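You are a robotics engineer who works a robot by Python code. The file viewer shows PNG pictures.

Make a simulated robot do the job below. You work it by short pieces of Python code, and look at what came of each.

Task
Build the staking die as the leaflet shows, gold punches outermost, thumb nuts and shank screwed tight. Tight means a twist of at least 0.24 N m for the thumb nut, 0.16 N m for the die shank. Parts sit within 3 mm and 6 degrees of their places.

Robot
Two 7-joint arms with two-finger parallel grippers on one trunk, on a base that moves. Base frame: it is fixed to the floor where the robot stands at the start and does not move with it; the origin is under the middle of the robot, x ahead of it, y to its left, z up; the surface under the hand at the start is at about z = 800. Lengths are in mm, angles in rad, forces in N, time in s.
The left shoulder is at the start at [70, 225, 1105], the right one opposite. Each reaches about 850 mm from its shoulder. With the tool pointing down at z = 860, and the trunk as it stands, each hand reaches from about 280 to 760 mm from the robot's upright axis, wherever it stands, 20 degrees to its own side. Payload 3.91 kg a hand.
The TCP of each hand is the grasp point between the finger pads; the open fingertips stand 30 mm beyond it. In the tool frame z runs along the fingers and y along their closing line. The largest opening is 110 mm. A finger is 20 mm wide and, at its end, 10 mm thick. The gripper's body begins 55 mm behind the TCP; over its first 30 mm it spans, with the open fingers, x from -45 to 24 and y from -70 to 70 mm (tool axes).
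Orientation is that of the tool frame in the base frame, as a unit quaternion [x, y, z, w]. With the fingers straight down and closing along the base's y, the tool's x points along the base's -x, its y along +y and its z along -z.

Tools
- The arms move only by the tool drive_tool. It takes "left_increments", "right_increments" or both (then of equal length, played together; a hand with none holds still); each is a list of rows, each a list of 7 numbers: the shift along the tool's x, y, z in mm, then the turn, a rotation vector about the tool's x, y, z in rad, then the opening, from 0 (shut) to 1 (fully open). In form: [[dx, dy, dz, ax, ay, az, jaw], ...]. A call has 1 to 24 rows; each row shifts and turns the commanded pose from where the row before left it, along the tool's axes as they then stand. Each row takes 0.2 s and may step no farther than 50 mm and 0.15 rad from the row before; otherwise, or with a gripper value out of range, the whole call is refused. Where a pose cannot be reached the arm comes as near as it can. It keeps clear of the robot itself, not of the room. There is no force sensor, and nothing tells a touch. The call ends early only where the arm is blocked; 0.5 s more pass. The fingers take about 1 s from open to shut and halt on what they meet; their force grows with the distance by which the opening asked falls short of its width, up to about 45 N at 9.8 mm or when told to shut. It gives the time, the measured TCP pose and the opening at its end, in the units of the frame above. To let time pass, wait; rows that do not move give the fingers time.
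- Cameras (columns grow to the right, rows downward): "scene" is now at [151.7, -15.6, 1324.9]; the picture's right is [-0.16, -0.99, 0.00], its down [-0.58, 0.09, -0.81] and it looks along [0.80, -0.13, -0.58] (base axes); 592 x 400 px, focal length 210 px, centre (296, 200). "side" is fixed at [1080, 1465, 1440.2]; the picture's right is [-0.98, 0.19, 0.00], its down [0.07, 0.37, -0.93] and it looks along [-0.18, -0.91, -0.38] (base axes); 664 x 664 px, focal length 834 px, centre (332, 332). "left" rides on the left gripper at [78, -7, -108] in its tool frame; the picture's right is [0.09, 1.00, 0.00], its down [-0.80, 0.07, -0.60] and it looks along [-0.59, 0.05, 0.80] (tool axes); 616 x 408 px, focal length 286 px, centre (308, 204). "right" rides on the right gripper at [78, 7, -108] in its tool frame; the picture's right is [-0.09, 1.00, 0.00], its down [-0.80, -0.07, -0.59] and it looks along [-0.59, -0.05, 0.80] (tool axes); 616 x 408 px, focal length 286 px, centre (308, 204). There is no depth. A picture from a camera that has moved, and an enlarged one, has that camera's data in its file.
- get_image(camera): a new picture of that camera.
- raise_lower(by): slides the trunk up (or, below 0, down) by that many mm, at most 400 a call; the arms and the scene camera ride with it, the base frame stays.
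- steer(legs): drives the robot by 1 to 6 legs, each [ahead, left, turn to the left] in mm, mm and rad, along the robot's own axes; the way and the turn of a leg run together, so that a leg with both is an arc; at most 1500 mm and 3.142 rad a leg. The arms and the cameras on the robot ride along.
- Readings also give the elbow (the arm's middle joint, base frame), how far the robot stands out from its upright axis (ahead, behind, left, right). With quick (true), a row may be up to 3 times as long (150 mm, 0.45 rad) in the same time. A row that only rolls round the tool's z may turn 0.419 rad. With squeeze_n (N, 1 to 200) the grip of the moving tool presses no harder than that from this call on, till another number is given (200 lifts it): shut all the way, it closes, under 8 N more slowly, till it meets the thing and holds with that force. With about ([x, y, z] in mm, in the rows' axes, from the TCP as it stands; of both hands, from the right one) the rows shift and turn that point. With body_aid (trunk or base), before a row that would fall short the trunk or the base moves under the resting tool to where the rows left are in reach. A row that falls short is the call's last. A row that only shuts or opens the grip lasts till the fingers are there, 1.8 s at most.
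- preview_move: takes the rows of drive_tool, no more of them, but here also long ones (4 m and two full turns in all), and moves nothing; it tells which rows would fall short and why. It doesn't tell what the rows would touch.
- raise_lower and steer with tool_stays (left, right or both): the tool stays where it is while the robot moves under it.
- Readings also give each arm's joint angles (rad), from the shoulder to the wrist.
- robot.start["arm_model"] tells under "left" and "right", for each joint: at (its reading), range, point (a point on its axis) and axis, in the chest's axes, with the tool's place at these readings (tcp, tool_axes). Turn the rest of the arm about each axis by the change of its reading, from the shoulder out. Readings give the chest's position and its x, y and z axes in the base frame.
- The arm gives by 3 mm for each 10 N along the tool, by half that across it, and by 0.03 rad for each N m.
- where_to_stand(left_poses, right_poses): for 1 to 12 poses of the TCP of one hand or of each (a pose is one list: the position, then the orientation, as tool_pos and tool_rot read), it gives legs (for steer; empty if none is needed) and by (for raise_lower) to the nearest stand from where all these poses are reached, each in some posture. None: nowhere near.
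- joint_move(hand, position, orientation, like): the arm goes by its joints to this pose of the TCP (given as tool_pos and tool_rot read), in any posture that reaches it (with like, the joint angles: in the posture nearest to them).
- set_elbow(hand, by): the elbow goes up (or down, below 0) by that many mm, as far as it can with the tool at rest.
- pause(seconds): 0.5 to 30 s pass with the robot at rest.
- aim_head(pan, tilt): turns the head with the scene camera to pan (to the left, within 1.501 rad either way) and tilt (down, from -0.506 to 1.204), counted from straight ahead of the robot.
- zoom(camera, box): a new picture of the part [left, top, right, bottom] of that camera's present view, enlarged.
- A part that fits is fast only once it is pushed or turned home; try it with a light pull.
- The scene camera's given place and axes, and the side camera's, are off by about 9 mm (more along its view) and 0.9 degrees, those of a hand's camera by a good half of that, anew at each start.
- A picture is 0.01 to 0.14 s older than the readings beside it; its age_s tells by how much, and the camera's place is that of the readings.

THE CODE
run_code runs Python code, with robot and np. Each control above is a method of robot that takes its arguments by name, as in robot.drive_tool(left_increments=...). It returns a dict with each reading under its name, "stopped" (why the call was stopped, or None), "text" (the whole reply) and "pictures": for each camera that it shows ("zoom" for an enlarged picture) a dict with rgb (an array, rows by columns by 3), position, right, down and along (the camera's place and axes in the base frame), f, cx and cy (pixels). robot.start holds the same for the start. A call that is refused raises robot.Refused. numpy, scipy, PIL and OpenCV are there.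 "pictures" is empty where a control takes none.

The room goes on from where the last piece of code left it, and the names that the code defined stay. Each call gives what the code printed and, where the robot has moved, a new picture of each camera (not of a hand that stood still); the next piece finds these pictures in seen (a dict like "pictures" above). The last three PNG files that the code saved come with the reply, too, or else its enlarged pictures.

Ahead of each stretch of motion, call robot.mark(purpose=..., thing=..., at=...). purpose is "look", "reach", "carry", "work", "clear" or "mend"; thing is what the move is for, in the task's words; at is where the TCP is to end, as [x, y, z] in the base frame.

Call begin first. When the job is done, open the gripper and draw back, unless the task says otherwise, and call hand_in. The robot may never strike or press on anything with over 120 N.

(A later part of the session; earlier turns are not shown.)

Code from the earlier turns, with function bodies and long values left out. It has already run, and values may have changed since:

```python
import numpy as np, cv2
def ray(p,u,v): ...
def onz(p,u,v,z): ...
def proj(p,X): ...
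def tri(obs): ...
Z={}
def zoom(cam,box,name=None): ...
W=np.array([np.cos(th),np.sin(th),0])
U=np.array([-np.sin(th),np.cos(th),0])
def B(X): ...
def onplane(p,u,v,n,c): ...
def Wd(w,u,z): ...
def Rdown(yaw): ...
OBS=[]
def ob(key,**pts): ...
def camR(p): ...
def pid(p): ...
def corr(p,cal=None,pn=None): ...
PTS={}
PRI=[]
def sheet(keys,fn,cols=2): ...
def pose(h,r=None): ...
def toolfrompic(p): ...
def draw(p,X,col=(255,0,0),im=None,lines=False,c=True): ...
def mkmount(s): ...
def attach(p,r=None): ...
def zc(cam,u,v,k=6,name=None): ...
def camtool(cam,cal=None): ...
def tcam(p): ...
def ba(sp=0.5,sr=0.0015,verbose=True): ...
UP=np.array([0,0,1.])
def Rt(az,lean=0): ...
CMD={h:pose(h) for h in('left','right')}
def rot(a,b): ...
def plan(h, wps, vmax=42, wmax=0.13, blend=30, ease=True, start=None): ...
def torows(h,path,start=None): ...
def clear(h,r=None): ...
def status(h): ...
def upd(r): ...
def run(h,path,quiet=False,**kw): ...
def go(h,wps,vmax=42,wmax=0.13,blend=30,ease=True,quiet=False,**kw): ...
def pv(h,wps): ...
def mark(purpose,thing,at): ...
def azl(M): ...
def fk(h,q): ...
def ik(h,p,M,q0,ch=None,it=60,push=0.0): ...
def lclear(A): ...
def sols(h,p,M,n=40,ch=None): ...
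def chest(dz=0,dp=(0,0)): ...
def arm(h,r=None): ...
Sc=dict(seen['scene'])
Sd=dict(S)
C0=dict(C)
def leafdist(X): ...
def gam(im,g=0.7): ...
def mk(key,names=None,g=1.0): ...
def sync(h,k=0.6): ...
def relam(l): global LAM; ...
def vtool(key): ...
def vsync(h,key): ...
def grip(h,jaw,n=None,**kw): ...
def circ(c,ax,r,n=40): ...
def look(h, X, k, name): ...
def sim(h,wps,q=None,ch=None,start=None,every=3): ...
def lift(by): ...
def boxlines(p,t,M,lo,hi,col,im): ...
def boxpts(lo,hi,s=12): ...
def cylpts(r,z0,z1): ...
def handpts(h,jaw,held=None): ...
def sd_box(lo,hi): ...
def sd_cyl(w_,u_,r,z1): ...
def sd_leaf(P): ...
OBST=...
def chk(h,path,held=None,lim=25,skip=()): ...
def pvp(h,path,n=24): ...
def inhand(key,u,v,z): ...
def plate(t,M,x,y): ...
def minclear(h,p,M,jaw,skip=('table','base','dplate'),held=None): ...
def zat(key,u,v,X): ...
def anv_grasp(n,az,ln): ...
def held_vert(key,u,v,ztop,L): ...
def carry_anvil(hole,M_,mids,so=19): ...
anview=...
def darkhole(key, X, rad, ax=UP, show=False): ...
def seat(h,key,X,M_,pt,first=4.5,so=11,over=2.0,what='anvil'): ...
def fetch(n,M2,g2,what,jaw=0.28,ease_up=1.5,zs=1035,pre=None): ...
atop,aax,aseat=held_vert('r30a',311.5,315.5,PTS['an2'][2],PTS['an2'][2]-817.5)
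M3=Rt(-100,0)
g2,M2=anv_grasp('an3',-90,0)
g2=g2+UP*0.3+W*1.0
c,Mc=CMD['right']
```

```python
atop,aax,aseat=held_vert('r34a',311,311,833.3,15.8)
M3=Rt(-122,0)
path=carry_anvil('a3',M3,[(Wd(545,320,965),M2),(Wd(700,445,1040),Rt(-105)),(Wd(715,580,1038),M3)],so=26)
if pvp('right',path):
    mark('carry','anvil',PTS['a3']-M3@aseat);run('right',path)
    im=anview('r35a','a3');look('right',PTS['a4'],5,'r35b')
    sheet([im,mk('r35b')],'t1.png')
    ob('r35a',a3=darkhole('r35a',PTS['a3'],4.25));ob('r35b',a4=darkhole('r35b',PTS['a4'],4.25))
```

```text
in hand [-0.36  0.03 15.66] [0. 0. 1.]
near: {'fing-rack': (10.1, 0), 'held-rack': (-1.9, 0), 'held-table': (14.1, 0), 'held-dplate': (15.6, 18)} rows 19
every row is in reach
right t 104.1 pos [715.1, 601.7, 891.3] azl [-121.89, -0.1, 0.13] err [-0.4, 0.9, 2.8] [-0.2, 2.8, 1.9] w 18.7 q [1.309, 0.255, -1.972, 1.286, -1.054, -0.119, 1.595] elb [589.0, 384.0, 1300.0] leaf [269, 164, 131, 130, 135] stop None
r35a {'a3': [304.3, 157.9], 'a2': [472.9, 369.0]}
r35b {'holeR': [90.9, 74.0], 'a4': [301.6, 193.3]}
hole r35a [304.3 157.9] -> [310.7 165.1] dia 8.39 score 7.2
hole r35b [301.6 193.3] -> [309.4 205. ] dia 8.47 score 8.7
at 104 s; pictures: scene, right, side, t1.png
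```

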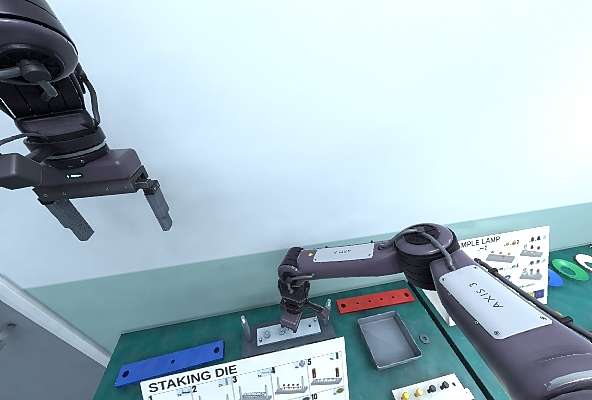

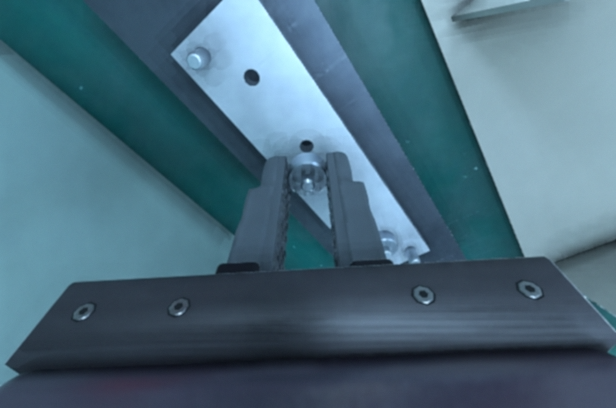

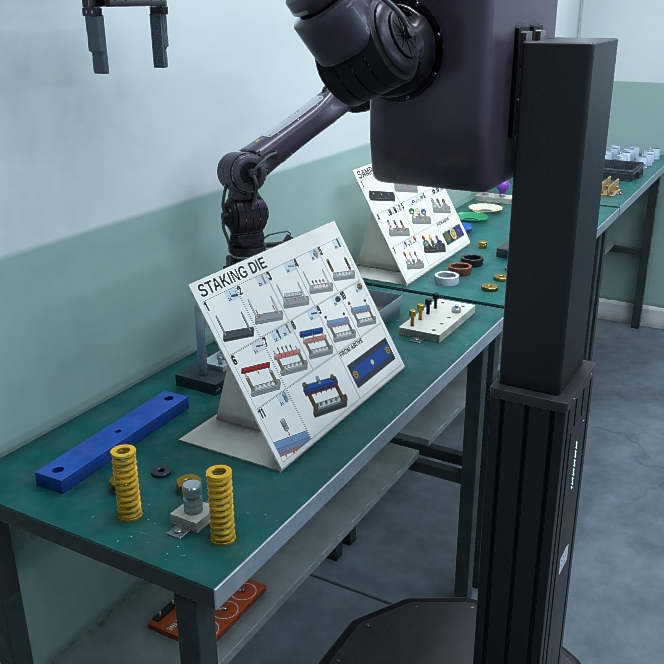

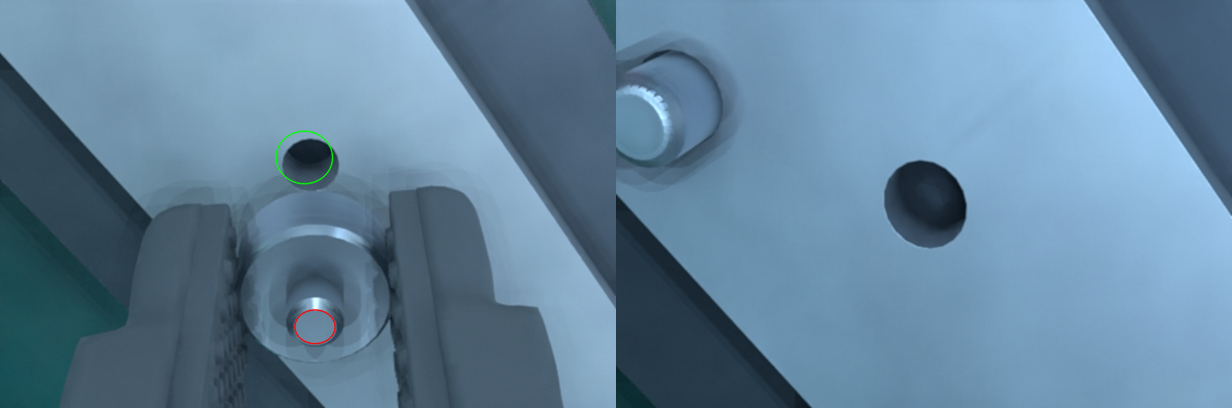

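```python
ba(verbose=('a3','a4'))
def seenat(key,n):
    o=[o for o in OBS if o[1]==key and o[2]==n][0];X=onz(corr(Z[key]),o[3],o[4],PTS[n][2]);print('seen-model',B(X-PTS[n]));return X
seat('right','r35a',seenat('r35a','a3'),M3,aseat,first=3.5)
zc('right',307,160,4,'r36a');zc('left',185,38,6,'l36');sheet([mk('r36a',g=.8),mk('l36',[])],'t1.png')
```

```text
cost 55.3 n 244
left [-1.33, 0.9, 9.27] [1.0, 1.4, 0.7] sd [0.33, 0.31, 0.52] [1.3, 1.4, 1.3]
right [-0.51, -1.92, 9.19] [3.6, 4.8, -5.7] sd [0.22, 0.25, 0.33] [1.2, 0.9, 0.9]
scene [-0.92, 3.37, 12.59] [-1.5, 9.2, 18.2] sd [1.76, 1.57, 1.42] [2.4, 2.4, 1.9]
side [-4.98, -0.27, -5.29] [7.2, 10.0, 10.9] sd [3.11, 3.9, 1.99] [2.4, 1.9, 1.6]
a3 [715.61, 601.38, 831.45] [0.29, 0.3, 0.71]
a4 [715.55, 553.5, 831.26] [1.02, 0.74, 3.94]
seen-model [-0.01  0.1   0.  ]
vsync [-0.26  1.07  2.76] [-0.55  2.93  2.33]
right t 105.8 pos [714.8, 600.7, 865.1] azl [-122.47, 0.36, 0.06] err [-0.6, -0.6, -1.3] [5.9, -2.4, -8.3] w 18.7 q [1.281, 0.23, -2.021, 1.236, -0.986, -0.11, 1.59] elb [588.0, 390.0, 1287.0] leaf [253, 145, 129, 129, 144] stop None
right t 106.6 pos [715.4, 600.9, 863.0] azl [-122.47, 0.36, 0.06] err [-0.1, -0.3, 2.1] [5.9, -2.4, -8.3] w 18.7 q [1.274, 0.223, -2.023, 1.218, -0.983, -0.106, 1.583] elb [591.0, 392.0, 1286.0] leaf [252, 143, 127, 127, 143] stop None
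above seat 0.09284040614284095
r36a {'a3': [313.4, 249.1]}
l36 {}
at 107 s; pictures: scene, right, side, t1.png
```

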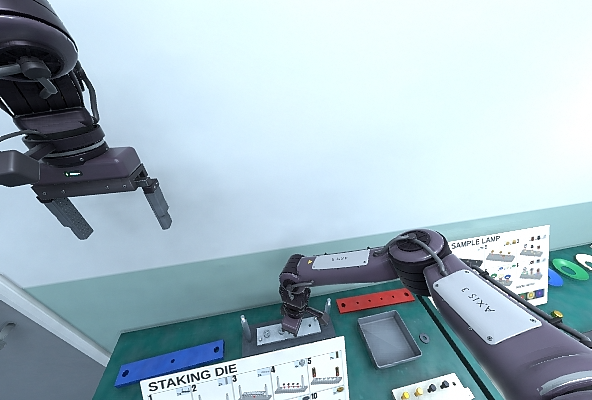

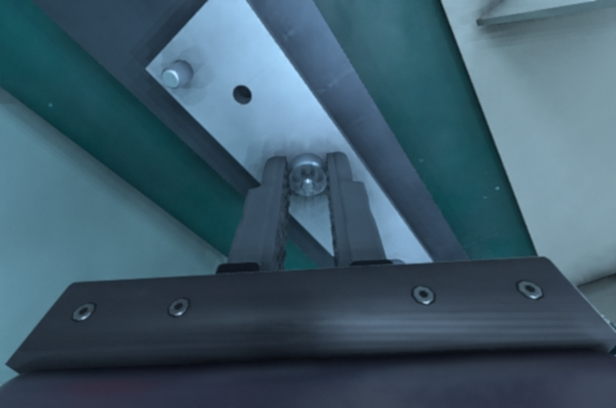

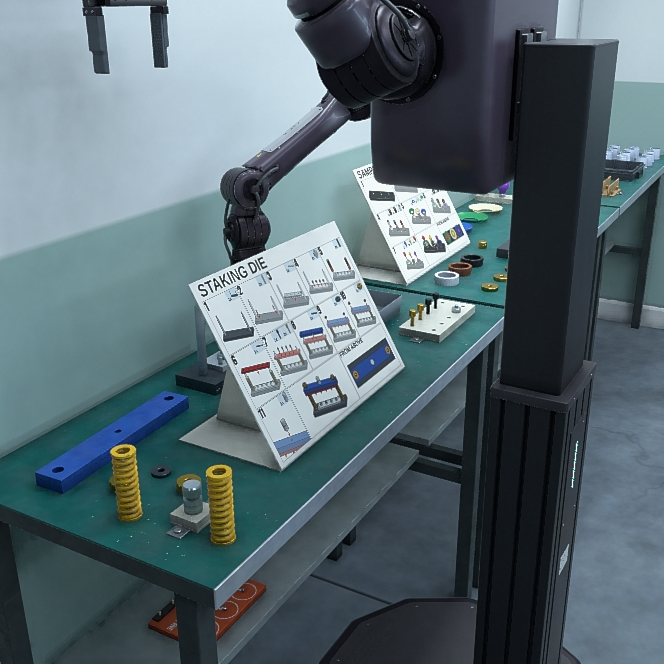

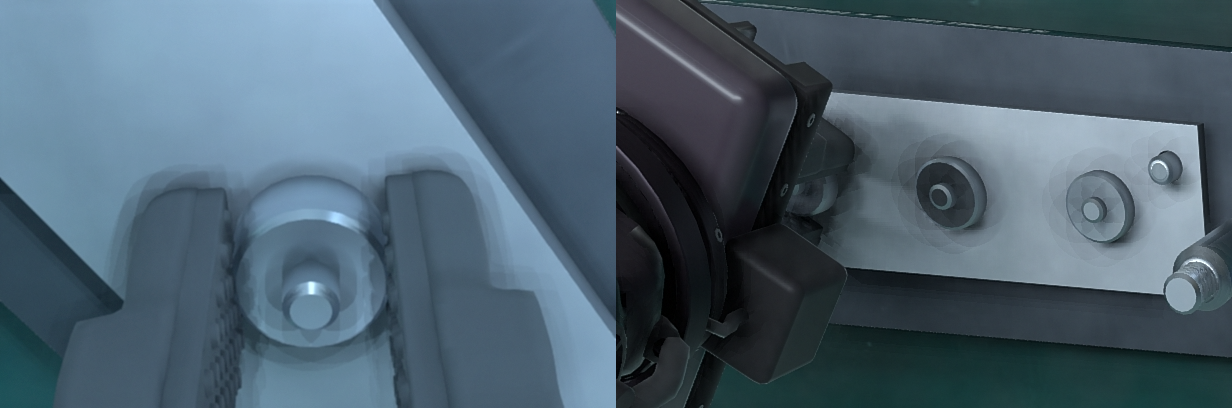

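```python
PRI.append(lambda P:np.array([P['a4'][2]-P['a3'][2]])/0.3)
g2,M2=anv_grasp('an4',-90,12);g2=g2+UP*0.3+W*1.0
c,Mc=CMD['right']
fetch('an4',M2,g2,'anvil',pre=[(Wd(712,575,1032),Mc),(Wd(695,440,1038),Rt(-100,6))],ease_up=1.5)
zc('right',307,160,4,'r37a');zc('scene',285,330,5,'s37');sheet([mk('r37a',g=.8),mk('s37',[])],'t1.png')
print(B(Z['r37a']['tl'][0]-(g2-W)))
```

```text
near: {'fing-punches': (9.1, 20), 'fing-rack': (1.6, 20), 'fing-table': (17.6, 20)} rows 21
every row is in reach
right t 112.1 pos [442.9, 223.7, 850.6] azl [-90.26, 11.82, -0.04] err [-0.6, -0.4, 0.6] [-3.2, -0.7, -4.5] w 30.2 q [1.192, 1.567, -2.302, 1.738, -0.45, 0.052, 0.066] elb [311.0, 147.0, 1365.0] leaf [426, 372, 348, 330, 292] stop None
r37a {'pinN': [282.8, 61.3], 'an4': [315.7, 318.5]}
s37 {}
[ 0.38 -1.02 -0.49]
at 112 s; pictures: scene, right, side, t1.png
```

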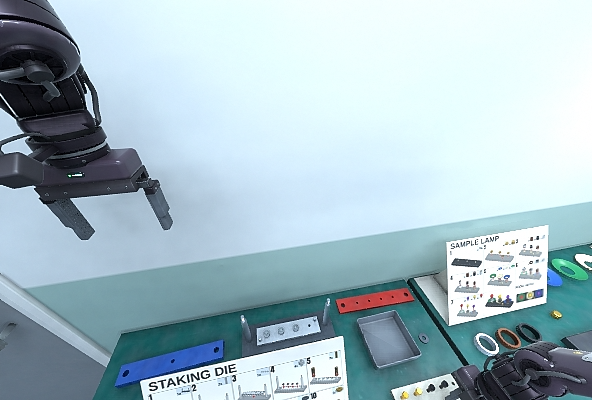

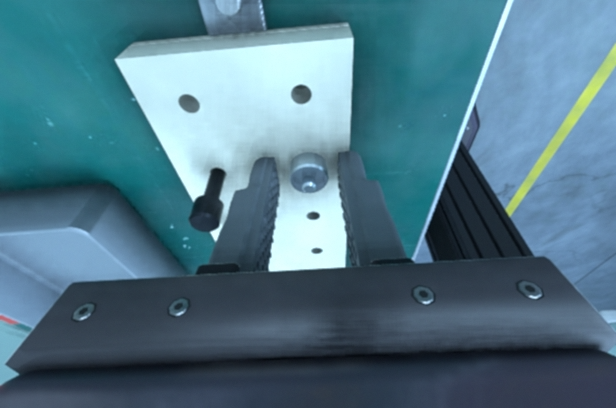

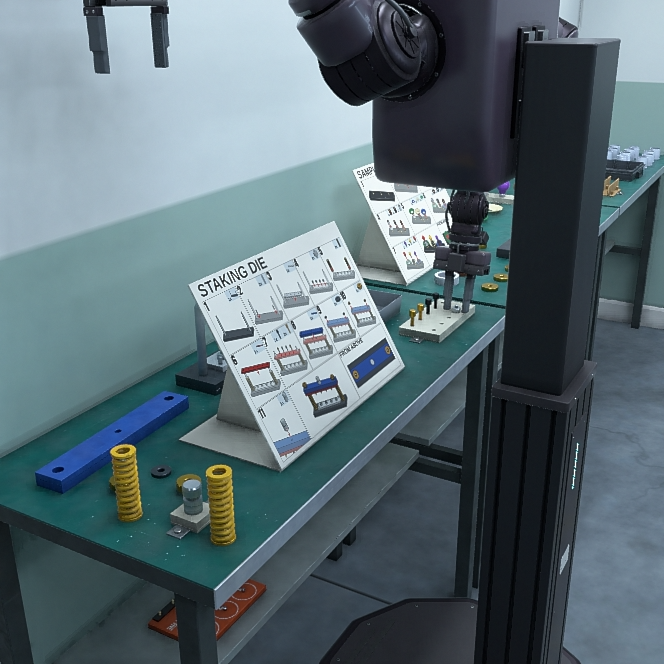

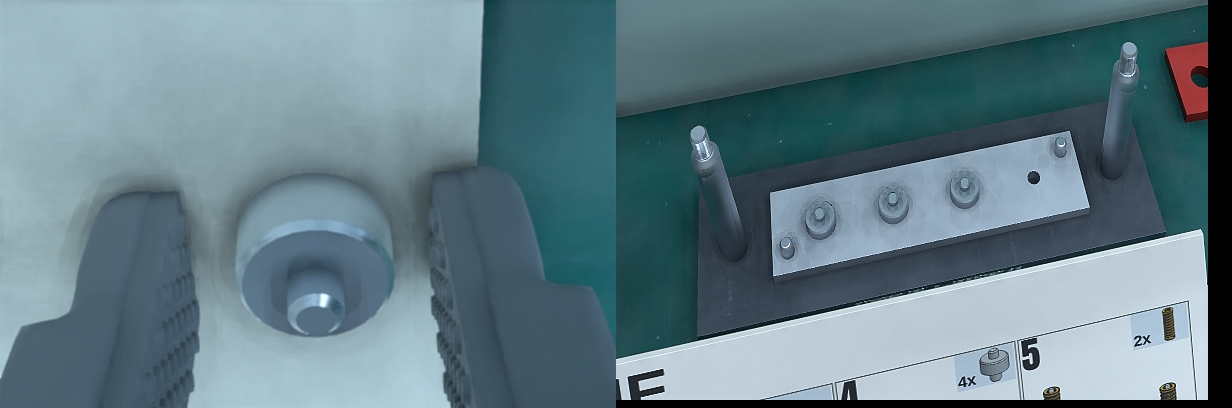

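```python
ob('r37a',an4=(316,319))
grip('right',0,30)
zc('right',307,160,4,'r38a');sheet([mk('r38a',g=.8)],'t1.png',1)
atop,aax,aseat=held_vert('r38a',312.5,319,833.3,15.8)
M3=Rt(90,12)
path=carry_anvil('a4',M3,[(Wd(570,280,995),Rt(-70,10)),(Wd(660,390,1045),Rt(0,3)),(Wd(705,520,1050),Rt(70,8)),(Wd(715,568,1020),M3)],so=19)
pvp('right',path)
```

```text
right t 113.1 pos [441.3, 223.1, 849.0] azl [-90.25, 11.97, 0.02] err [-2.2, -1.0, -1.0] [-0.6, 0.3, -4.4] w 18.2 q [1.19, 1.569, -2.302, 1.738, -0.449, 0.058, 0.066] elb [313.0, 150.0, 1369.0] leaf [426, 373, 349, 331, 292] stop None
r38a {'pinN': [271.0, 64.6], 'an4': [307.8, 321.4]}
in hand [-1.81  0.06 16.14] [0.21 0.   0.98]
near: {'fing-rack': (11.6, 0), 'held-rack': (-0.1, 0), 'held-table': (15.9, 0), 'held-dowR': (4.6, 30), 'fing-dowR': (10.7, 30), 'fing-dplate': (19.1, 30), 'held-base': (17.0, 30), 'held-dplate': (7.4, 30)} rows 31
every row is in reach
at 113 s; pictures: scene, right, side, t1.png
```

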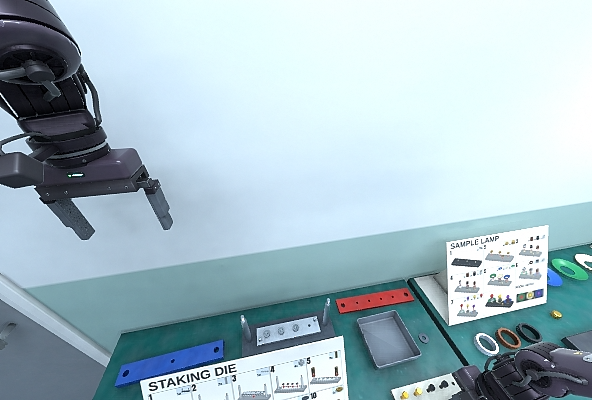

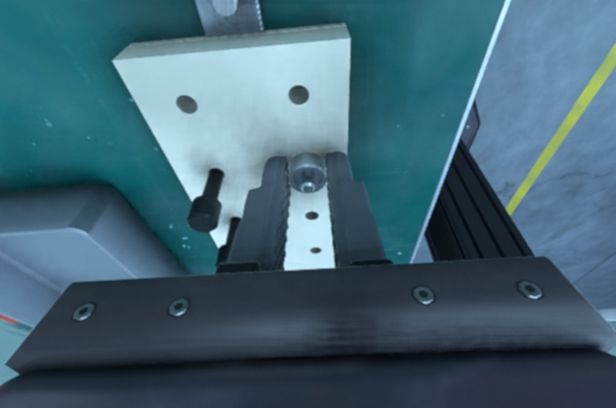

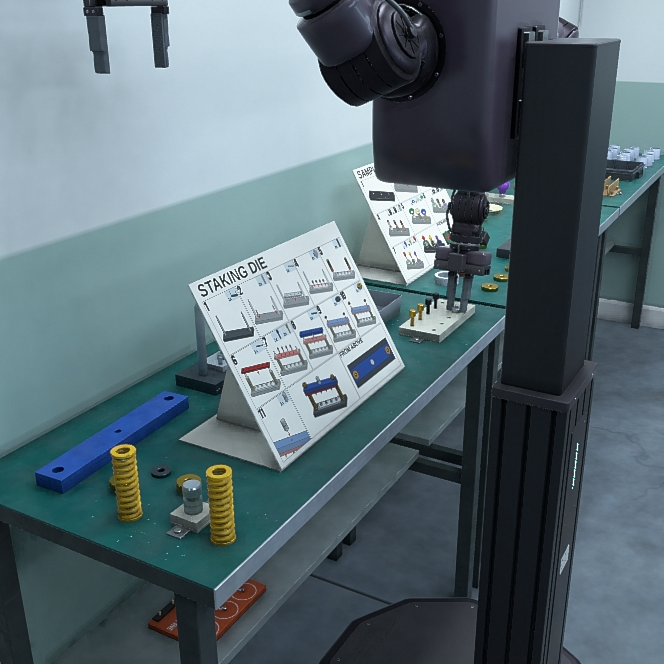

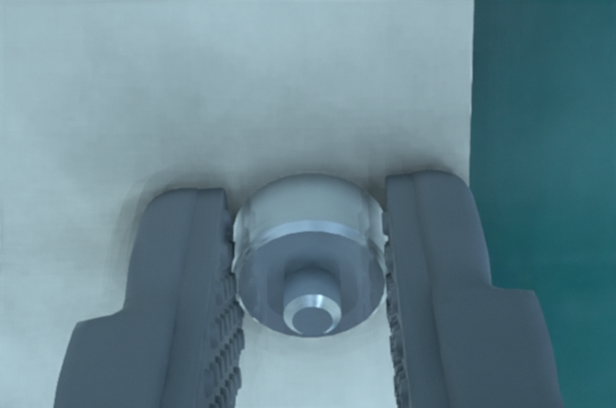

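```python
atop,aax,aseat=held_vert('r38a',312.5,320.5,833.3,15.8)
mark('carry','anvil',PTS['a4']-M3@aseat);run('right',path)
im=anview('r39a','a4');zc('right',305,90,3,'r39b')
sheet([im,mk('r39b')],'t1.png')
ob('r39a',a4=darkhole('r39a',PTS['a4'],4.25))
```

```text
in hand [-2.06  0.04 16.19] [0.21 0.   0.98]
right t 120.6 pos [713.3, 558.7, 880.2] azl [89.51, 11.91, 0.19] err [-2.2, 0.0, -1.3] [1.6, -3.4, -8.6] w 18.4 q [1.391, 0.14, -2.194, 1.243, -1.091, -0.066, -1.976] elb [598.0, 414.0, 1320.0] leaf [272, 152, 128, 128, 138] stop None
r39a {'holeR': [390.2, 211.1], 'a4': [305.1, 143.8]}
r39b {'a3': [297.7, 105.4], 'a4': [323.8, 371.3]}
hole r39a [305.1 143.8] -> [300.2 145.8] dia 8.38 score 8.0
at 121 s; pictures: scene, right, side, t1.png
```

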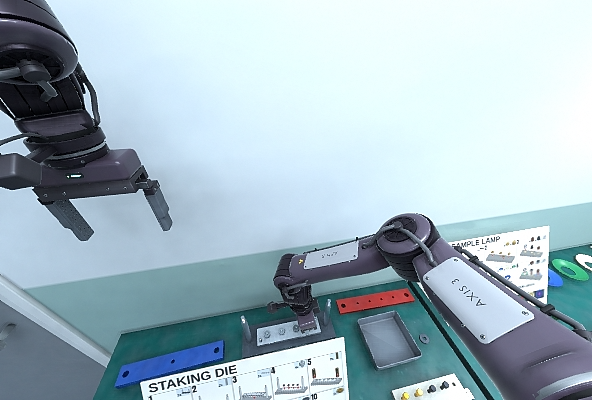

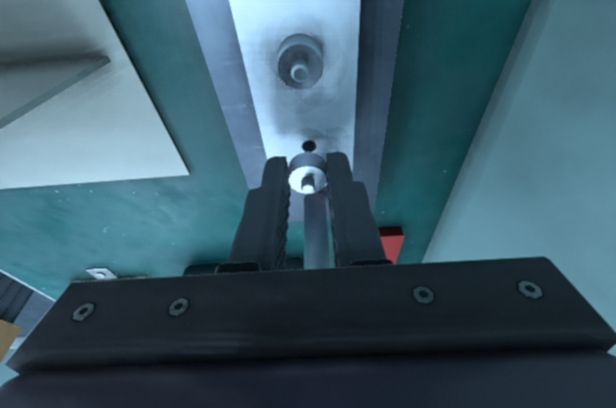

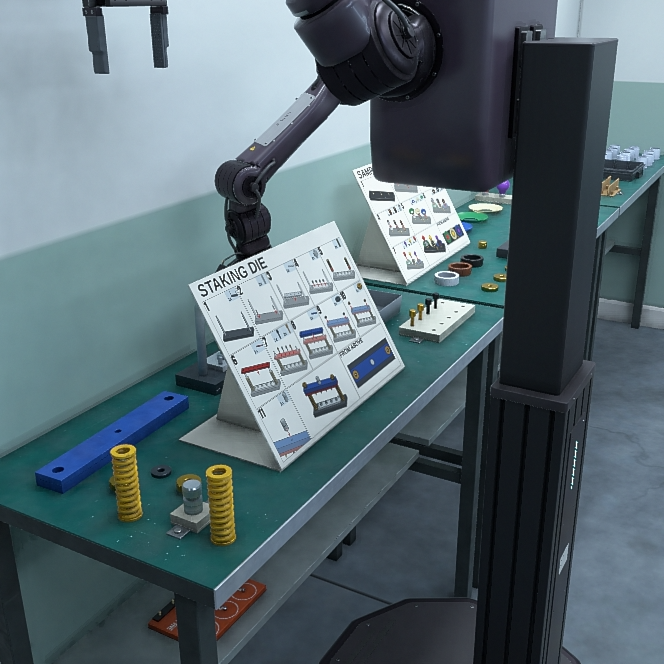

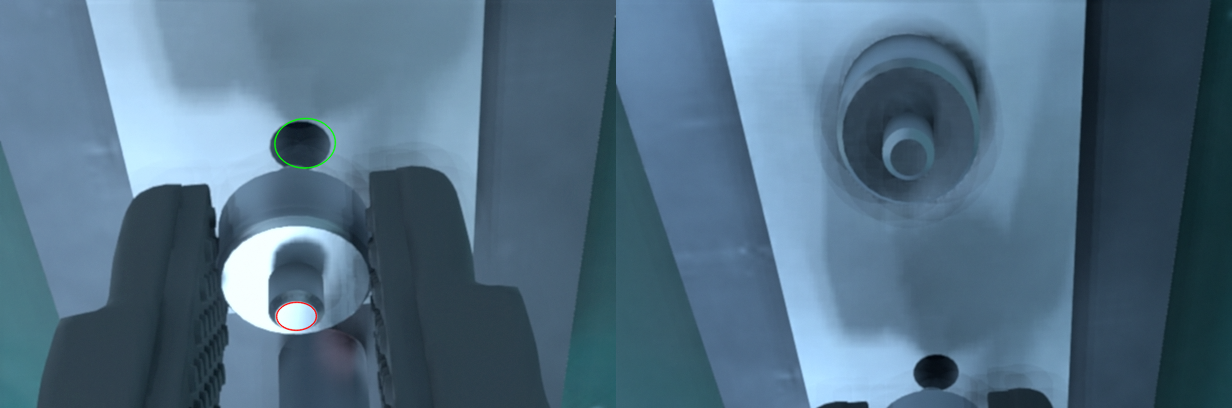

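```python
ba(verbose=False)
seat('right','r39a',seenat('r39a','a4'),M3,aseat,first=3.5)
zc('right',307,160,4,'r40a');zc('side',150,490,3,'d40');sheet([mk('r40a',g=.8)],'t1.png',1);sheet([mk('d40')],'t2.png',1)
```

```text
cost 55.7 n 246
seen-model [-0.04 -0.    0.  ]
vsync [-1.56  0.33 -0.8 ] [ 1.35 -3.2  -7.42]
right t 121.8 pos [715.2, 558.9, 866.5] azl [90.16, 11.87, 0.02] err [0.0, -0.0, 0.2] [2.3, -0.4, 2.7] w 18.4 q [1.33, 0.14, -2.15, 1.173, -1.103, -0.099, -2.042] elb [595.0, 417.0, 1301.0] leaf [254, 147, 130, 130, 146] stop None
right t 122.5 pos [715.7, 558.7, 863.4] azl [89.89, 12.18, -0.09] err [0.5, -0.2, 2.6] [-3.1, 1.6, -2.0] w 18.4 q [1.321, 0.127, -2.154, 1.15, -1.101, -0.096, -2.049] elb [593.0, 423.0, 1299.0] leaf [251, 145, 130, 130, 147] stop None
above seat 0.567924978205042
r40a {'holeR': [397.7, 288.8], 'a4': [303.8, 228.8]}
d40 {'k2': [484.3, 64.9], 'blueFR': [375.8, 36.3], 'cNL': [528.6, 17.6], 'blueR': [389.6, 58.0], 'blueM': [237.4, 156.0], 'blueL': [58.1, 272.9], 'wash2': [376.6, 246.0], 'nut1': [448.4, 301.0]}
at 123 s; pictures: scene, right, side, t1.png, t2.png
```

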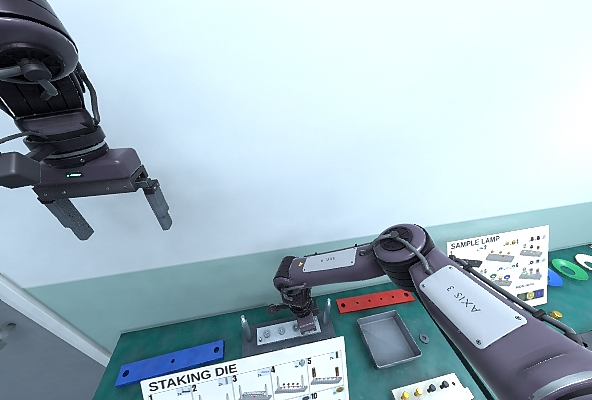

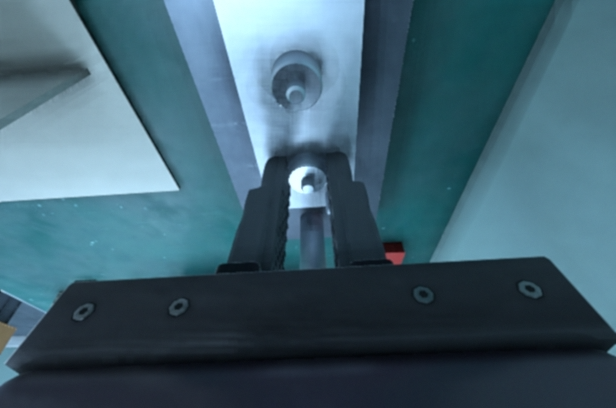

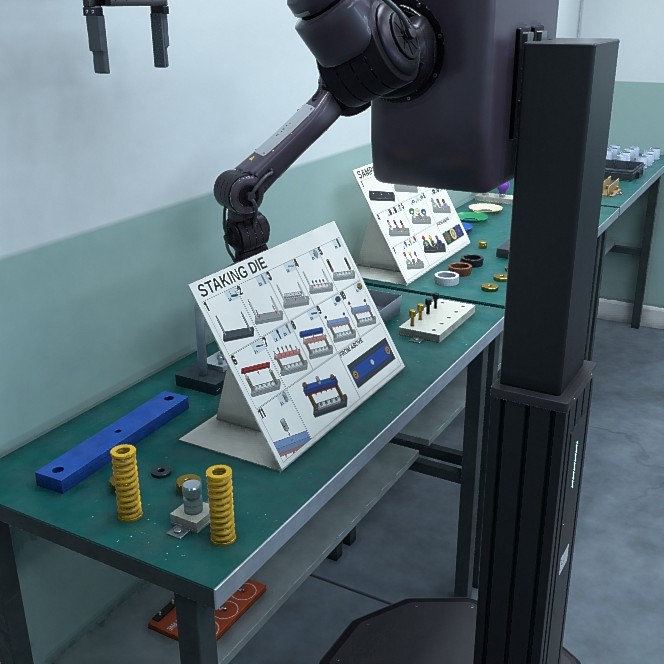

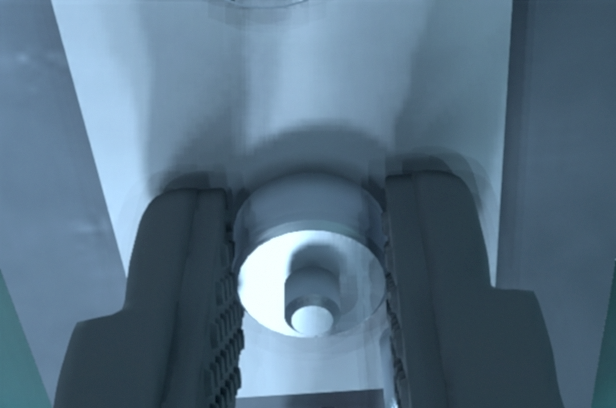

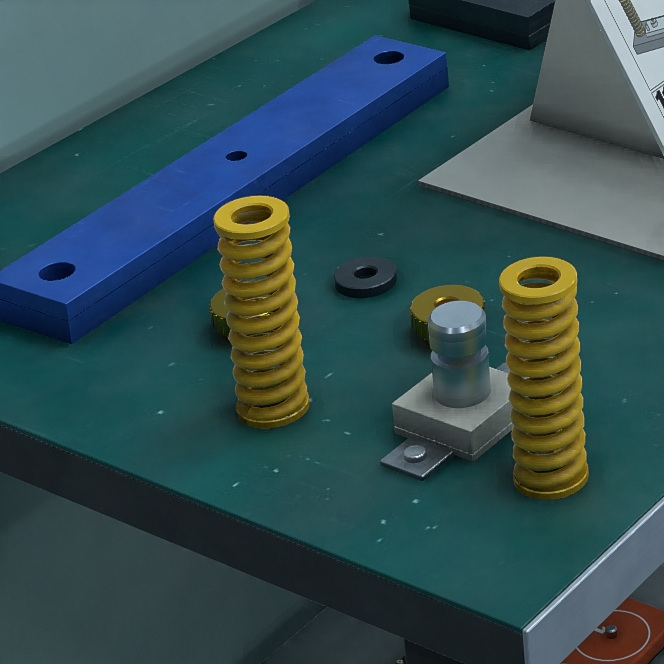

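```python
ob('d40',blueR=(389,57.5),blueM=(236,156),blueL=(57,272),wash2=(366,272),nut1=(448,301,2),shank=(458,317))
ba(verbose=('blueR','blueM','blueL','wash2','nut1','shank','redL','redR','red1','red2','red3','red4','redFL'))
q=corr(Z['d40'])
for n,b,t in (('A',(273,408),(252,212)),('B',(551,477),(539,275))):
    X=onz(q,*b,800.3);print(n,B(X),'top z',zat('d40',*t,X),'dia',76/q['f']*((X-q['position'])@q['along']),B(onz(q,*t,905)))
print('nut2',B(onz(corr(Z['r7c']),158,245,PTS['nut1'][2])))
zc('right',480,150,3,'r40b');zc('scene',375,296,5,'s40')
sheet([mk('r40b',g=.7),mk('s40',g=.8)],'t1.png')
print('wall foot',B(onz(corr(Z['r15b']),499,400,800.3)),B(onz(corr(Z['r15b']),604,10,800.3)),B(onz(corr(Z['r1c']),300,386,800.3)))
```

```text
cost 58.2 n 253
left [-1.34, 0.93, 9.16] [1.0, 1.4, 0.8] sd [0.33, 0.31, 0.51] [1.3, 1.4, 1.3]
right [-0.47, -1.93, 9.19] [3.7, 4.8, -5.6] sd [0.21, 0.24, 0.3] [1.1, 0.9, 0.8]
scene [-0.93, 3.29, 12.57] [-1.7, 9.2, 18.1] sd [1.76, 1.56, 1.41] [2.4, 2.4, 1.9]
side [-6.27, 0.02, -4.33] [7.3, 10.8, 10.5] sd [2.37, 3.44, 1.79] [2.1, 1.4, 1.5]
redL [766.79, 410.28, 811.82] [0.31, 0.33, 0.49]
red4 [764.87, 354.3, 811.84] [0.33, 0.32, 0.47]
red3 [763.29, 306.4, 811.74] [0.47, 0.32, 0.5]
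red2 [761.82, 258.35, 811.61] [0.49, 0.39, 0.63]
redFL [792.38, 429.31, 811.81] [0.31, 0.35, 0.51]
blueR [707.98, 857.85, 821.43] [0.43, 0.45, 0.72]
blueM [703.35, 985.72, 821.3] [0.52, 0.55, 0.76]
blueL [698.3, 1113.77, 821.14] [0.63, 0.69, 0.82]
redR [758.07, 154.22, 812.04] [0.68, 0.51, 0.9]
red1 [760.08, 210.44, 811.74] [0.7, 0.42, 0.83]
wash2 [587.68, 1022.78, 805.22] [0.56, 0.87, 0.75]
nut1 [524.06, 1038.07, 815.96] [0.63, 1.22, 0.85]
shank [471.87, 1094.01, 854.09] [0.67, 1.27, 0.83]
A [ 553.81 1127.57  800.3 ] top z 900.4926166269298 dia 34.072823164454896 [ 547.66 1133.04  905.  ]
B [ 413.81 1109.33  800.3 ] top z 900.122849671611 dia 32.57775498806483 [ 408.41 1115.47  905.  ]
nut2 [ 609.31 1081.08  815.96]
r40b {}
s40 {'topR': [65.3, 218.6], 'cFR': [59.9, 267.5], 'redL': [137.0, 247.3], 'red4': [208.2, 235.3], 'redFL': [101.0, 219.6], 'redR': [452.7, 193.9], 'red1': [385.4, 205.3], 'red3': [268.0, 225.2], 'red2': [327.1, 215.1]}
wall foot [826.86 222.31 800.3 ] [823.62 438.21 800.3 ] [827.45 325.83 800.3 ]
at 123 s; pictures: t1.png
```

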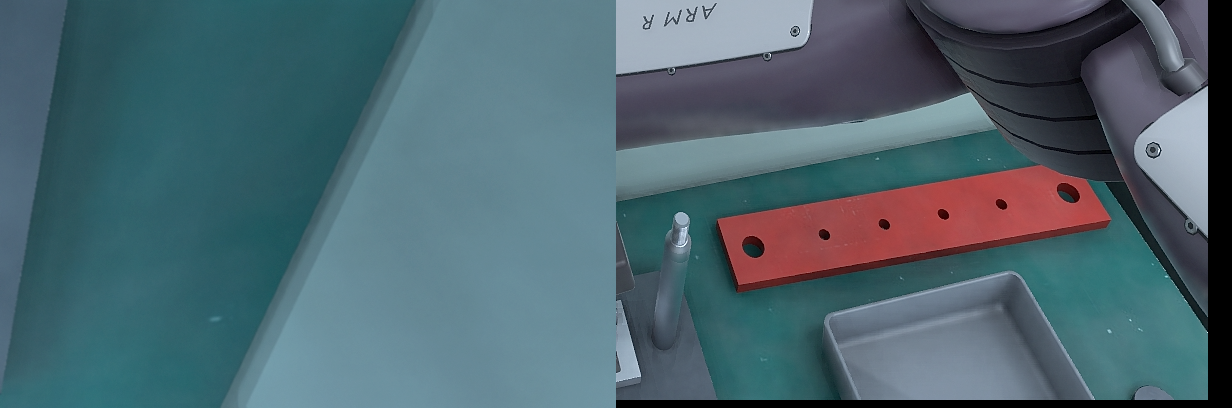

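```python
def paint(p,u,v0,v1):
    g=np.array(p['rgb']).astype(float)[v0:v1,u-2:u+3].mean((1,2));d=np.abs(np.convolve(np.diff(g),[1,2,1],'same'));k=np.argmax(d[2:-2])+2
    w_=d[k-1:k+2];v=v0+k+1+(w_[2]-w_[0])/w_.sum();o,dr=ray(corr(p),u+.5,v);return B(o),B(dr),v
Sn=dict(robot.get_image(camera='scene')['pictures']['scene']);Sn['cam']='scene'
Ln=dict(robot.get_image(camera='left')['pictures']['left']);Ln['cam']='left';attach(Ln)
L=[paint(C0,250,95,135),paint(Sc,250,215,250),paint(Sn,150,255,285),paint(Sd,120,210,245),paint(Sd,290,160,190),paint(Ln,330,150,185)]
for o,d,v in L:
    print(round(v,1),[np.round(o+d*(w_-o[0])/d[0],1).tolist() for w_ in (825,845,865)])
```

```text
112.1 [[825.0, 733.1, 1101.2], [845.0, 751.6, 1095.0], [865.0, 770.0, 1088.9]]
229.0 [[825.0, 698.5, 1106.1], [845.0, 700.6, 1087.7], [865.0, 702.6, 1069.3]]
269.0 [[825.0, 980.2, 1109.1], [845.0, 995.5, 1086.3], [865.0, 1010.8, 1063.5]]
220.0 [[825.0, 807.6, 1102.0], [845.0, 786.8, 1095.1], [865.0, 766.0, 1088.1]]
168.0 [[825.0, 272.8, 1099.5], [845.0, 241.0, 1092.5], [865.0, 209.2, 1085.5]]
164.0 [[825.0, 921.0, 1116.3], [845.0, 925.8, 1078.8], [865.0, 930.7, 1041.4]]
at 123 s; pictures: none, as the robot has not moved
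```

```python
OBST['wall']=lambda P:834-P[:,0]
rc=(PTS['redL']+PTS['redR'])/2;ra=B(PTS['redL']-PTS['redR']);raz=np.degrees(np.arctan2(ra[1],ra[0]))-180;print(B(rc),raz,np.linalg.norm(ra))
Mr=Rt(raz,0);gr=rc.copy();gr[2]=800.3+1.5+29.7
c,Mc=CMD['right']
wps=[(c+UP*50+U*2,Mc,0.28),(c+UP*115+U*8,Mc,0.28),(Wd(710,555,1030),Rt(80,8),0.3),(Wd(685,440,1040),Rt(20,2),0.4),(Wd(690,350,1000),Rt(-50,0),0.55),(gr+UP*105-W*10,Mr,0.62)]
path=plan('right',wps,blend=22,wmax=0.145);path=[(a,b,max(j,0.28)) for a,b,j in path]
chk('right',path)
if pvp('right',path+plan('right',[(gr,Mr)],start=path[-1][:2])):
    mark('clear','anvil',c+UP*100);run('right',[(c+UP*1.5,Mc,0.28)],quiet=True)
    mark('reach','red plate',gr);run('right',path)
zc('scene',285,330,5,'s41');sheet([mk('s41',[])],'t1.png',1)
```

```text
[762.43 282.25 811.93] -91.95052091347542 256.2172757755151
near: {'body-postR': (21.2, 0), 'fing-dowR': (11.8, 0), 'fing-dplate': (19.3, 0), 'body-wall': (23.9, 25), 'wrist-wall': (21.6, 25)} rows 26
every row is in reach
right t 130.9 pos [753.1, 281.4, 933.7] azl [-91.88, 0.03, 0.36] err [0.7, -0.8, -2.8] [0.8, 6.3, 1.3] w 68.7 q [1.388, 0.881, -1.913, 1.218, -1.077, 0.052, 0.387] elb [507.0, 225.0, 1337.0] leaf [384, 314, 295, 289, 289] stop None
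s41 {}
at 131 s; pictures: scene, right, side, t1.png
```

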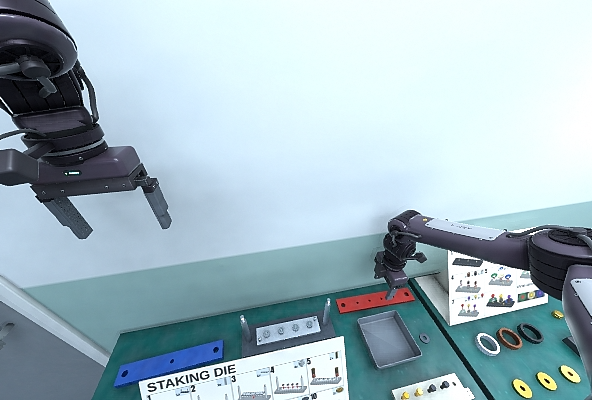

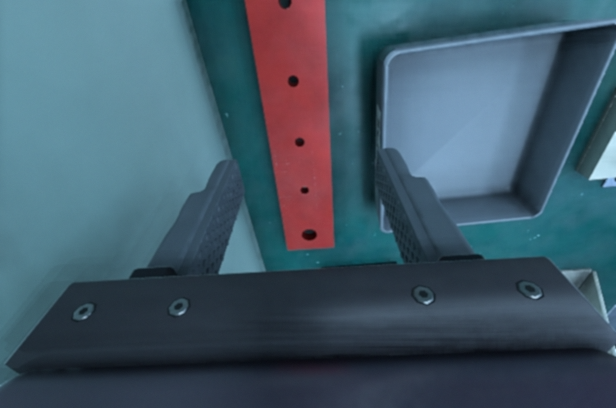

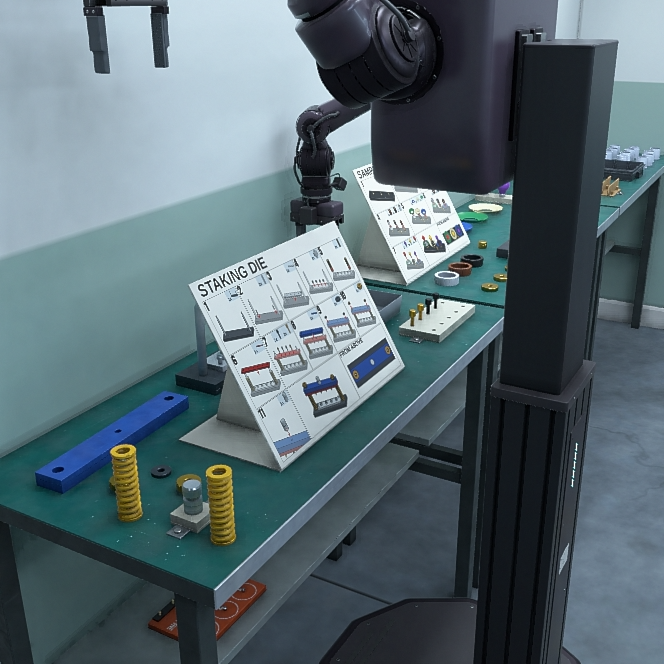

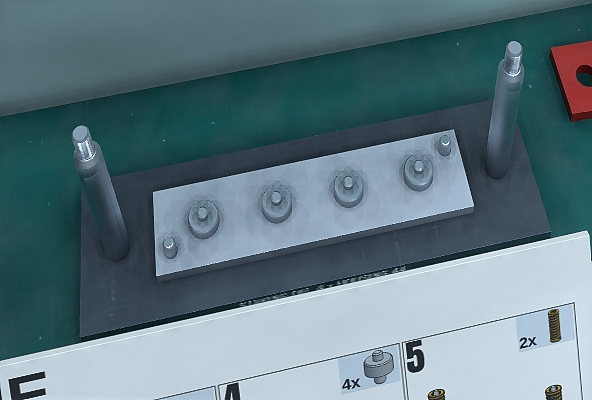

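```python
CMD['left']=pose('left');status('left')
OBST.pop('punches');OBST['punches']=sd_box((483,221,790),(499,357,851))
OBST['sprA']=sd_cyl(553.8,1127.6,17,901);OBST['sprB']=sd_cyl(413.8,1109.3,17,901);OBST['shank']=sd_cyl(472,1094,13,855)
ML=Rt(90,0)
sA=Wd(553.8,1127.6,910.3);sB=Wd(413.8,1109.3,910.3)
toA=[(Wd(690,1020,1220),Rt(140,0),0.8),(Wd(600,1120,1040),Rt(98,0),0.55),(sA+UP*55,ML,0.5)]
rest=[(sA,ML),(sA+UP*70,ML),(Wd(660,1040,1060),ML),(Wd(716,850,1110),ML),(Wd(715,498,1110),ML),(Wd(715,498,931),ML),(Wd(715,498,1030),ML),(Wd(716,850,1040),ML),(Wd(640,1040,1020),ML),(sB+UP*60,ML),(sB,ML),(sB+UP*70,ML),(Wd(660,1040,1060),ML),(Wd(716,850,1110),ML),(Wd(716,754,1110),ML),(Wd(716,754,931),ML)]
pv('left',toA+rest)
sim('left',toA+rest,every=5);
```

```text
left t 130.9 pos [701.8, 877.3, 1380.0] azl [179.26, -0.04, 0.11] err [0.0, 0.0, 0.0] [0.0, 0.0, 0.0] w 110.0 q [2.728, 0.513, -2.344, 1.702, -1.461, 0.92, 2.412] elb [437.0, 1031.0, 1621.0] leaf [412, 553, 520, 466, 336] stop None
left hand would fall short: row 8, 9, 10 (row 8: the arm would meet the robot's body; short by 11.0 mm and 0.0 rad; another posture of the arm reaches the last pose; with body_aid the robot looks for a place from which the rows are in reach)
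[ 700.  904. 1350.] [171.85, -0.04] [ 2.72  0.6  -2.4   1.78 -1.4   0.84  2.3 ] 0.0 [ 438. 1051. 1607.] [412, 528, 488, 435, 307]
[ 679. 1032. 1198.] [134.81, 0.0] [ 2.46  1.13 -2.41  1.89 -1.47  0.32  1.42] 0.004 [ 420. 1160. 1480.] [412, 408, 349, 299, 188]
[ 598. 1117. 1038.] [97.89, 0.0] [ 1.76  1.6  -2.02  1.9  -1.32 -0.09  0.45] 0.0 [ 333. 1196. 1374.] [409, 302, 242, 210, 180]
[ 559. 1124.  974.] [90.0, 0.0] [ 1.26  1.64 -1.78  1.91 -1.07 -0.15  0.25] 0.0 [ 320. 1196. 1377.] [411, 262, 211, 192, 186]
[ 673.  997. 1071.] [90.0, 0.0] [ 1.69  1.19 -1.87  1.9  -1.38 -0.02  0.71] 0.0 [ 449. 1166. 1390.] [388, 291, 223, 177, 107]
[ 716.  799. 1110.] [90.0, 0.0] [ 1.98  0.52 -2.12  1.81 -1.16  0.26  1.26] 0.0 [ 570. 1026. 1478.] [389, 327, 269, 223, 140]
[ 715.  590. 1110.] [90.0, 0.0] [ 1.93 -0.12 -2.08  1.38 -1.09  0.46  1.53] 0.0 [ 596.  838. 1476.] [384, 317, 269, 223, 139]
[715. 498. 993.] [90.0, 0.0] [ 1.49 -0.4  -2.1   0.7  -1.19  0.32  1.3 ] 0.206 [ 583.  758. 1349.] [283, 234, 201, 176, 146]
[ 715.  546. 1031.] [90.0, 0.0] [ 1.62 -0.27 -1.99  1.05 -1.21  0.25  1.37] 0.0 [ 600.  795. 1386.] [320, 255, 204, 166, 132]
[ 716.  754. 1037.] [90.0, 0.0] [ 1.79  0.37 -2.13  1.68 -1.07  0.15  1.31] 0.0 [ 600.  983. 1432.] [358, 265, 209, 170, 133]
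[ 674.  955. 1029.] [90.0, 0.0] [ 1.79  1.03 -2.14  1.9  -1.17 -0.02  0.85] 0.0 [ 489. 1141. 1406.] [382, 247, 179, 135, 93]
[ 531. 1073.  996.] [90.0, 0.0] [ 1.44  1.7  -1.92  2.13 -1.15 -0.23  0.39] 0.0 [ 300. 1196. 1377.] [412, 250, 188, 159, 136]
[ 414. 1109.  936.] [90.0, 0.0] [ 0.9   1.91 -1.89  2.15 -0.62 -0.27  0.08] 0.0 [ 253. 1186. 1426.] [412, 287, 246, 228, 191]
[ 563. 1067. 1029.] [90.0, 0.0] [ 0.91  1.63 -1.26  2.12 -1.25 -0.15  0.48] 0.0 [ 325. 1196. 1385.] [412, 267, 201, 163, 129]
[ 688.  944. 1085.] [90.0, 0.0] [ 1.78  1.03 -1.94  1.9  -1.36  0.04  0.87] 0.0 [ 489. 1140. 1409.] [383, 302, 234, 187, 107]
[ 716.  758. 1094.] [90.0, 0.0] [ 1.94  0.39 -2.12  1.75 -1.11  0.27  1.34] 0.0 [ 587.  990. 1473.] [384, 312, 256, 211, 136]
end [ 1.5   0.32 -2.12  1.46 -1.   -0.01  1.18] 0.0 [ 607.  968. 1350.] [287, 186, 144, 133, 133]
at 131 s; pictures: scene, side
```

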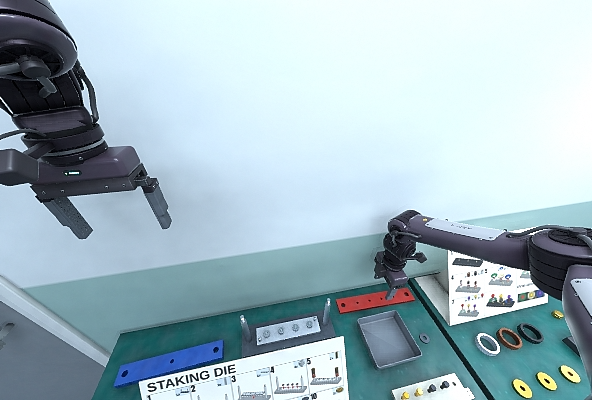

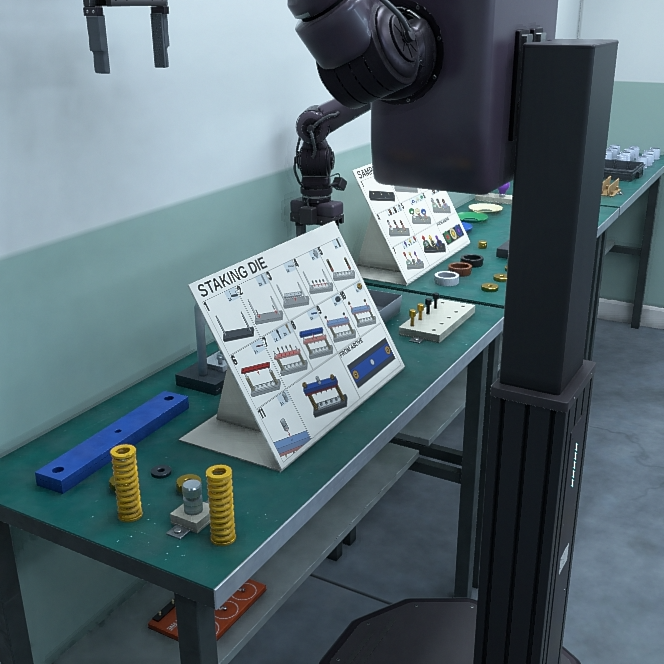

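```python
qL=np.array([1.6,0.1,-2.05,1.3,-1.1,0.2,1.3]);qR=np.array([1.4,0.2,-2.0,1.3,-1.0,0.0,1.1])
for du,dz in ((-60,0),(-80,0),(-100,0),(-80,-60)):
    ch=chest(dz,(0,du));print('shift',du,dz)
    for n,h,p,M_,q0 in [('sprR low','left',Wd(715,498,931),ML,qL),('sprR high','left',Wd(715,498,1110),ML,qL),('nutR','left',Wd(715,498,990),ML,qL),('pu place','right',Wd(716,697,965),Rt(-90),qR),('pu high','right',Wd(716,697,1040),Rt(-90),qR),('pu pick','right',Wd(491,349,865),Rt(-90),np.array([1.1,1.3,-2.2,2,-.5,-.4,.3])),('pu up','right',Wd(520,349,960),Rt(-90),np.array([1.4,1.3,-2.2,2,-.9,-.4,.3])),('red pick','right',gr,Mr,qR),('blue','left',Wd(703,986,835),ML,qL)]:
        q,e,A=ik(h,p,M_,q0,ch,push=0.4);print('  ',n,q,round(e,3),lclear(A))
```

```text
shift -60 0
   sprR low [ 1.35 -0.29 -2.01  0.84 -1.15  0.08  1.21] 0.001 [244, 182, 144, 133, 133]
   sprR high [ 1.91 -0.22 -2.06  1.26 -1.12  0.48  1.52] 0.0 [380, 316, 269, 223, 140]
   nutR [ 1.54 -0.25 -2.03  1.04 -1.16  0.2   1.35] 0.0 [297, 222, 175, 146, 133]
   pu place [ 1.46 -0.2  -2.    1.03 -1.16  0.11  1.27] 0.0 [280, 206, 160, 137, 133]
   pu high [ 1.7  -0.18 -2.04  1.21 -1.15  0.29  1.41] 0.0 [347, 261, 211, 172, 133]
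   pu pick [ 0.92  1.16 -1.87  2.04 -0.8  -0.59  0.66] 0.0 [431, 216, 182, 173, 166]
   pu up [ 1.3   1.24 -1.94  2.24 -1.11 -0.45  0.9 ] 0.0 [436, 243, 196, 180, 166]
   red pick [ 1.19  0.59 -1.97  0.93 -0.88  0.08  0.45] 0.0 [353, 281, 289, 297, 310]
   blue [ 1.18  0.89 -1.98  1.23 -0.82 -0.01  0.41] 0.0 [268, 126, 130, 136, 159]
shift -80 0
   sprR low [ 1.37 -0.21 -2.01  0.95 -1.13  0.06  1.23] 0.0 [249, 183, 144, 133, 133]
   sprR high [ 1.92 -0.15 -2.07  1.33 -1.11  0.46  1.52] 0.0 [382, 318, 269, 223, 140]
   nutR [ 1.56 -0.18 -2.04  1.13 -1.14  0.18  1.36] 0.0 [303, 223, 175, 146, 133]
   pu place [ 1.44 -0.28 -2.    0.93 -1.18  0.12  1.25] 0.001 [274, 205, 160, 137, 133]
   pu high [ 1.68 -0.25 -2.04  1.13 -1.16  0.3   1.4 ] 0.0 [343, 260, 211, 172, 133]
   pu pick [ 0.92  1.1  -1.87  2.04 -0.84 -0.62  0.73] 0.0 [436, 214, 182, 173, 166]
   pu up [ 1.32  1.16 -1.96  2.24 -1.12 -0.46  0.99] 0.0 [441, 241, 196, 180, 166]
   red pick [ 1.19  0.57 -1.97  0.95 -0.89  0.06  0.49] 0.0 [364, 286, 291, 297, 310]
   blue [ 1.17  0.91 -1.98  1.2  -0.81  0.01  0.36] 0.0 [264, 123, 129, 136, 159]
shift -100 0
   sprR low [ 1.39 -0.14 -2.02  1.04 -1.12  0.05  1.25] 0.0 [254, 183, 144, 133, 133]
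   sprR high [ 1.93 -0.09 -2.07  1.4  -1.1   0.44  1.52] 0.0 [384, 319, 269, 223, 140]
   nutR [ 1.58 -0.11 -2.05  1.21 -1.12  0.17  1.37] 0.0 [307, 224, 175, 146, 133]
   pu place [ 1.41 -0.36 -1.99  0.82 -1.2   0.14  1.22] 0.001 [268, 205, 160, 137, 133]
   pu high [ 1.67 -0.32 -2.03  1.04 -1.18  0.32  1.38] 0.001 [337, 259, 211, 172, 133]
   pu pick [ 0.93  1.03 -1.88  2.04 -0.87 -0.65  0.8 ] 0.0 [441, 212, 182, 173, 166]
   pu up [ 1.34  1.07 -1.99  2.25 -1.13 -0.47  1.08] 0.0 [448, 239, 196, 180, 166]
   red pick [ 1.19  0.54 -1.97  0.97 -0.9   0.04  0.53] 0.0 [373, 289, 292, 297, 310]
   blue [ 1.17  0.92 -1.98  1.16 -0.81  0.05  0.32] 0.0 [259, 119, 128, 136, 159]
shift -80 -60
   sprR low [ 1.56 -0.18 -2.04  1.13 -1.14  0.19  1.37] 0.0 [244, 176, 144, 133, 133]
   sprR high [ 2.09 -0.15 -2.07  1.37 -1.09  0.61  1.56] 0.0 [349, 309, 269, 223, 140]
   nutR [ 1.74 -0.16 -2.06  1.25 -1.12  0.32  1.46] 0.0 [289, 216, 175, 146, 133]
   pu place [ 1.64 -0.25 -2.03  1.1  -1.17  0.27  1.37] 0.0 [271, 197, 160, 137, 133]
   pu high [ 1.87 -0.24 -2.05  1.23 -1.14  0.45  1.48] 0.0 [329, 252, 211, 172, 133]
   pu pick [ 1.09  1.18 -1.89  2.22 -1.02 -0.58  0.88] 0.0 [401, 208, 182, 173, 166]
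   pu up [ 1.59  1.2  -2.03  2.39 -1.25 -0.32  1.12] 0.0 [402, 238, 196, 180, 166]
   red pick [ 1.34  0.68 -1.99  1.17 -0.98  0.04  0.56] 0.0 [360, 290, 292, 297, 310]
   blue [ 1.33  1.02 -1.99  1.38 -0.93 -0.01  0.4 ] 0.0 [257, 121, 130, 136, 159]
at 131 s; pictures: none, as the robot has not moved
```

```python
MS=Rt(90,22);GS=np.array([0,0,16.])
sA=Wd(553.8,1127.6,892.3)-MS@GS
toA=[(Wd(690,1020,1220),Rt(140,5),0.8),(Wd(600,1125,1040),Rt(98,18),0.55),(sA+UP*62,MS,0.5)]
pR=Wd(714.8,498,913.4)-MS@GS
rest=[(sA,MS),(sA+UP*70,MS),(Wd(660,1040,1060),MS),(Wd(716,850,1110),MS),(pR+UP*180,MS),(pR,MS),(pR+UP*100,MS),(Wd(716,850,1040),ML),(Wd(640,1040,1020),ML),(sB+UP*60,ML),(sB,ML)]
r=pv('left',toA+rest)
path=plan('left',toA,blend=50);chk('left',path)
if 'every row' in r['text']:
    mark('reach','spring',sA);run('left',path)
    zc('left',305,110,2.5,'l42a');sheet([mk('l42a',g=.8)],'t1.png',1)
```

```text
every row is in reach
near: {} rows 15
left t 135.5 pos [553.8, 1132.3, 970.5] azl [89.83, 22.25, -0.05] err [-0.0, -1.3, 1.4] [-4.4, 1.0, -3.0] w 55.0 q [1.826, 1.681, -2.356, 1.662, -1.047, 0.312, -0.017] elb [304.0, 1195.0, 1366.0] leaf [415, 315, 281, 250, 195] stop None
l42a {'wash2': [389.3, 241.5], 'nut1': [237.8, 218.3], 'shank': [49.1, 145.8]}
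at 135 s; pictures: scene, left, side, t1.png
```

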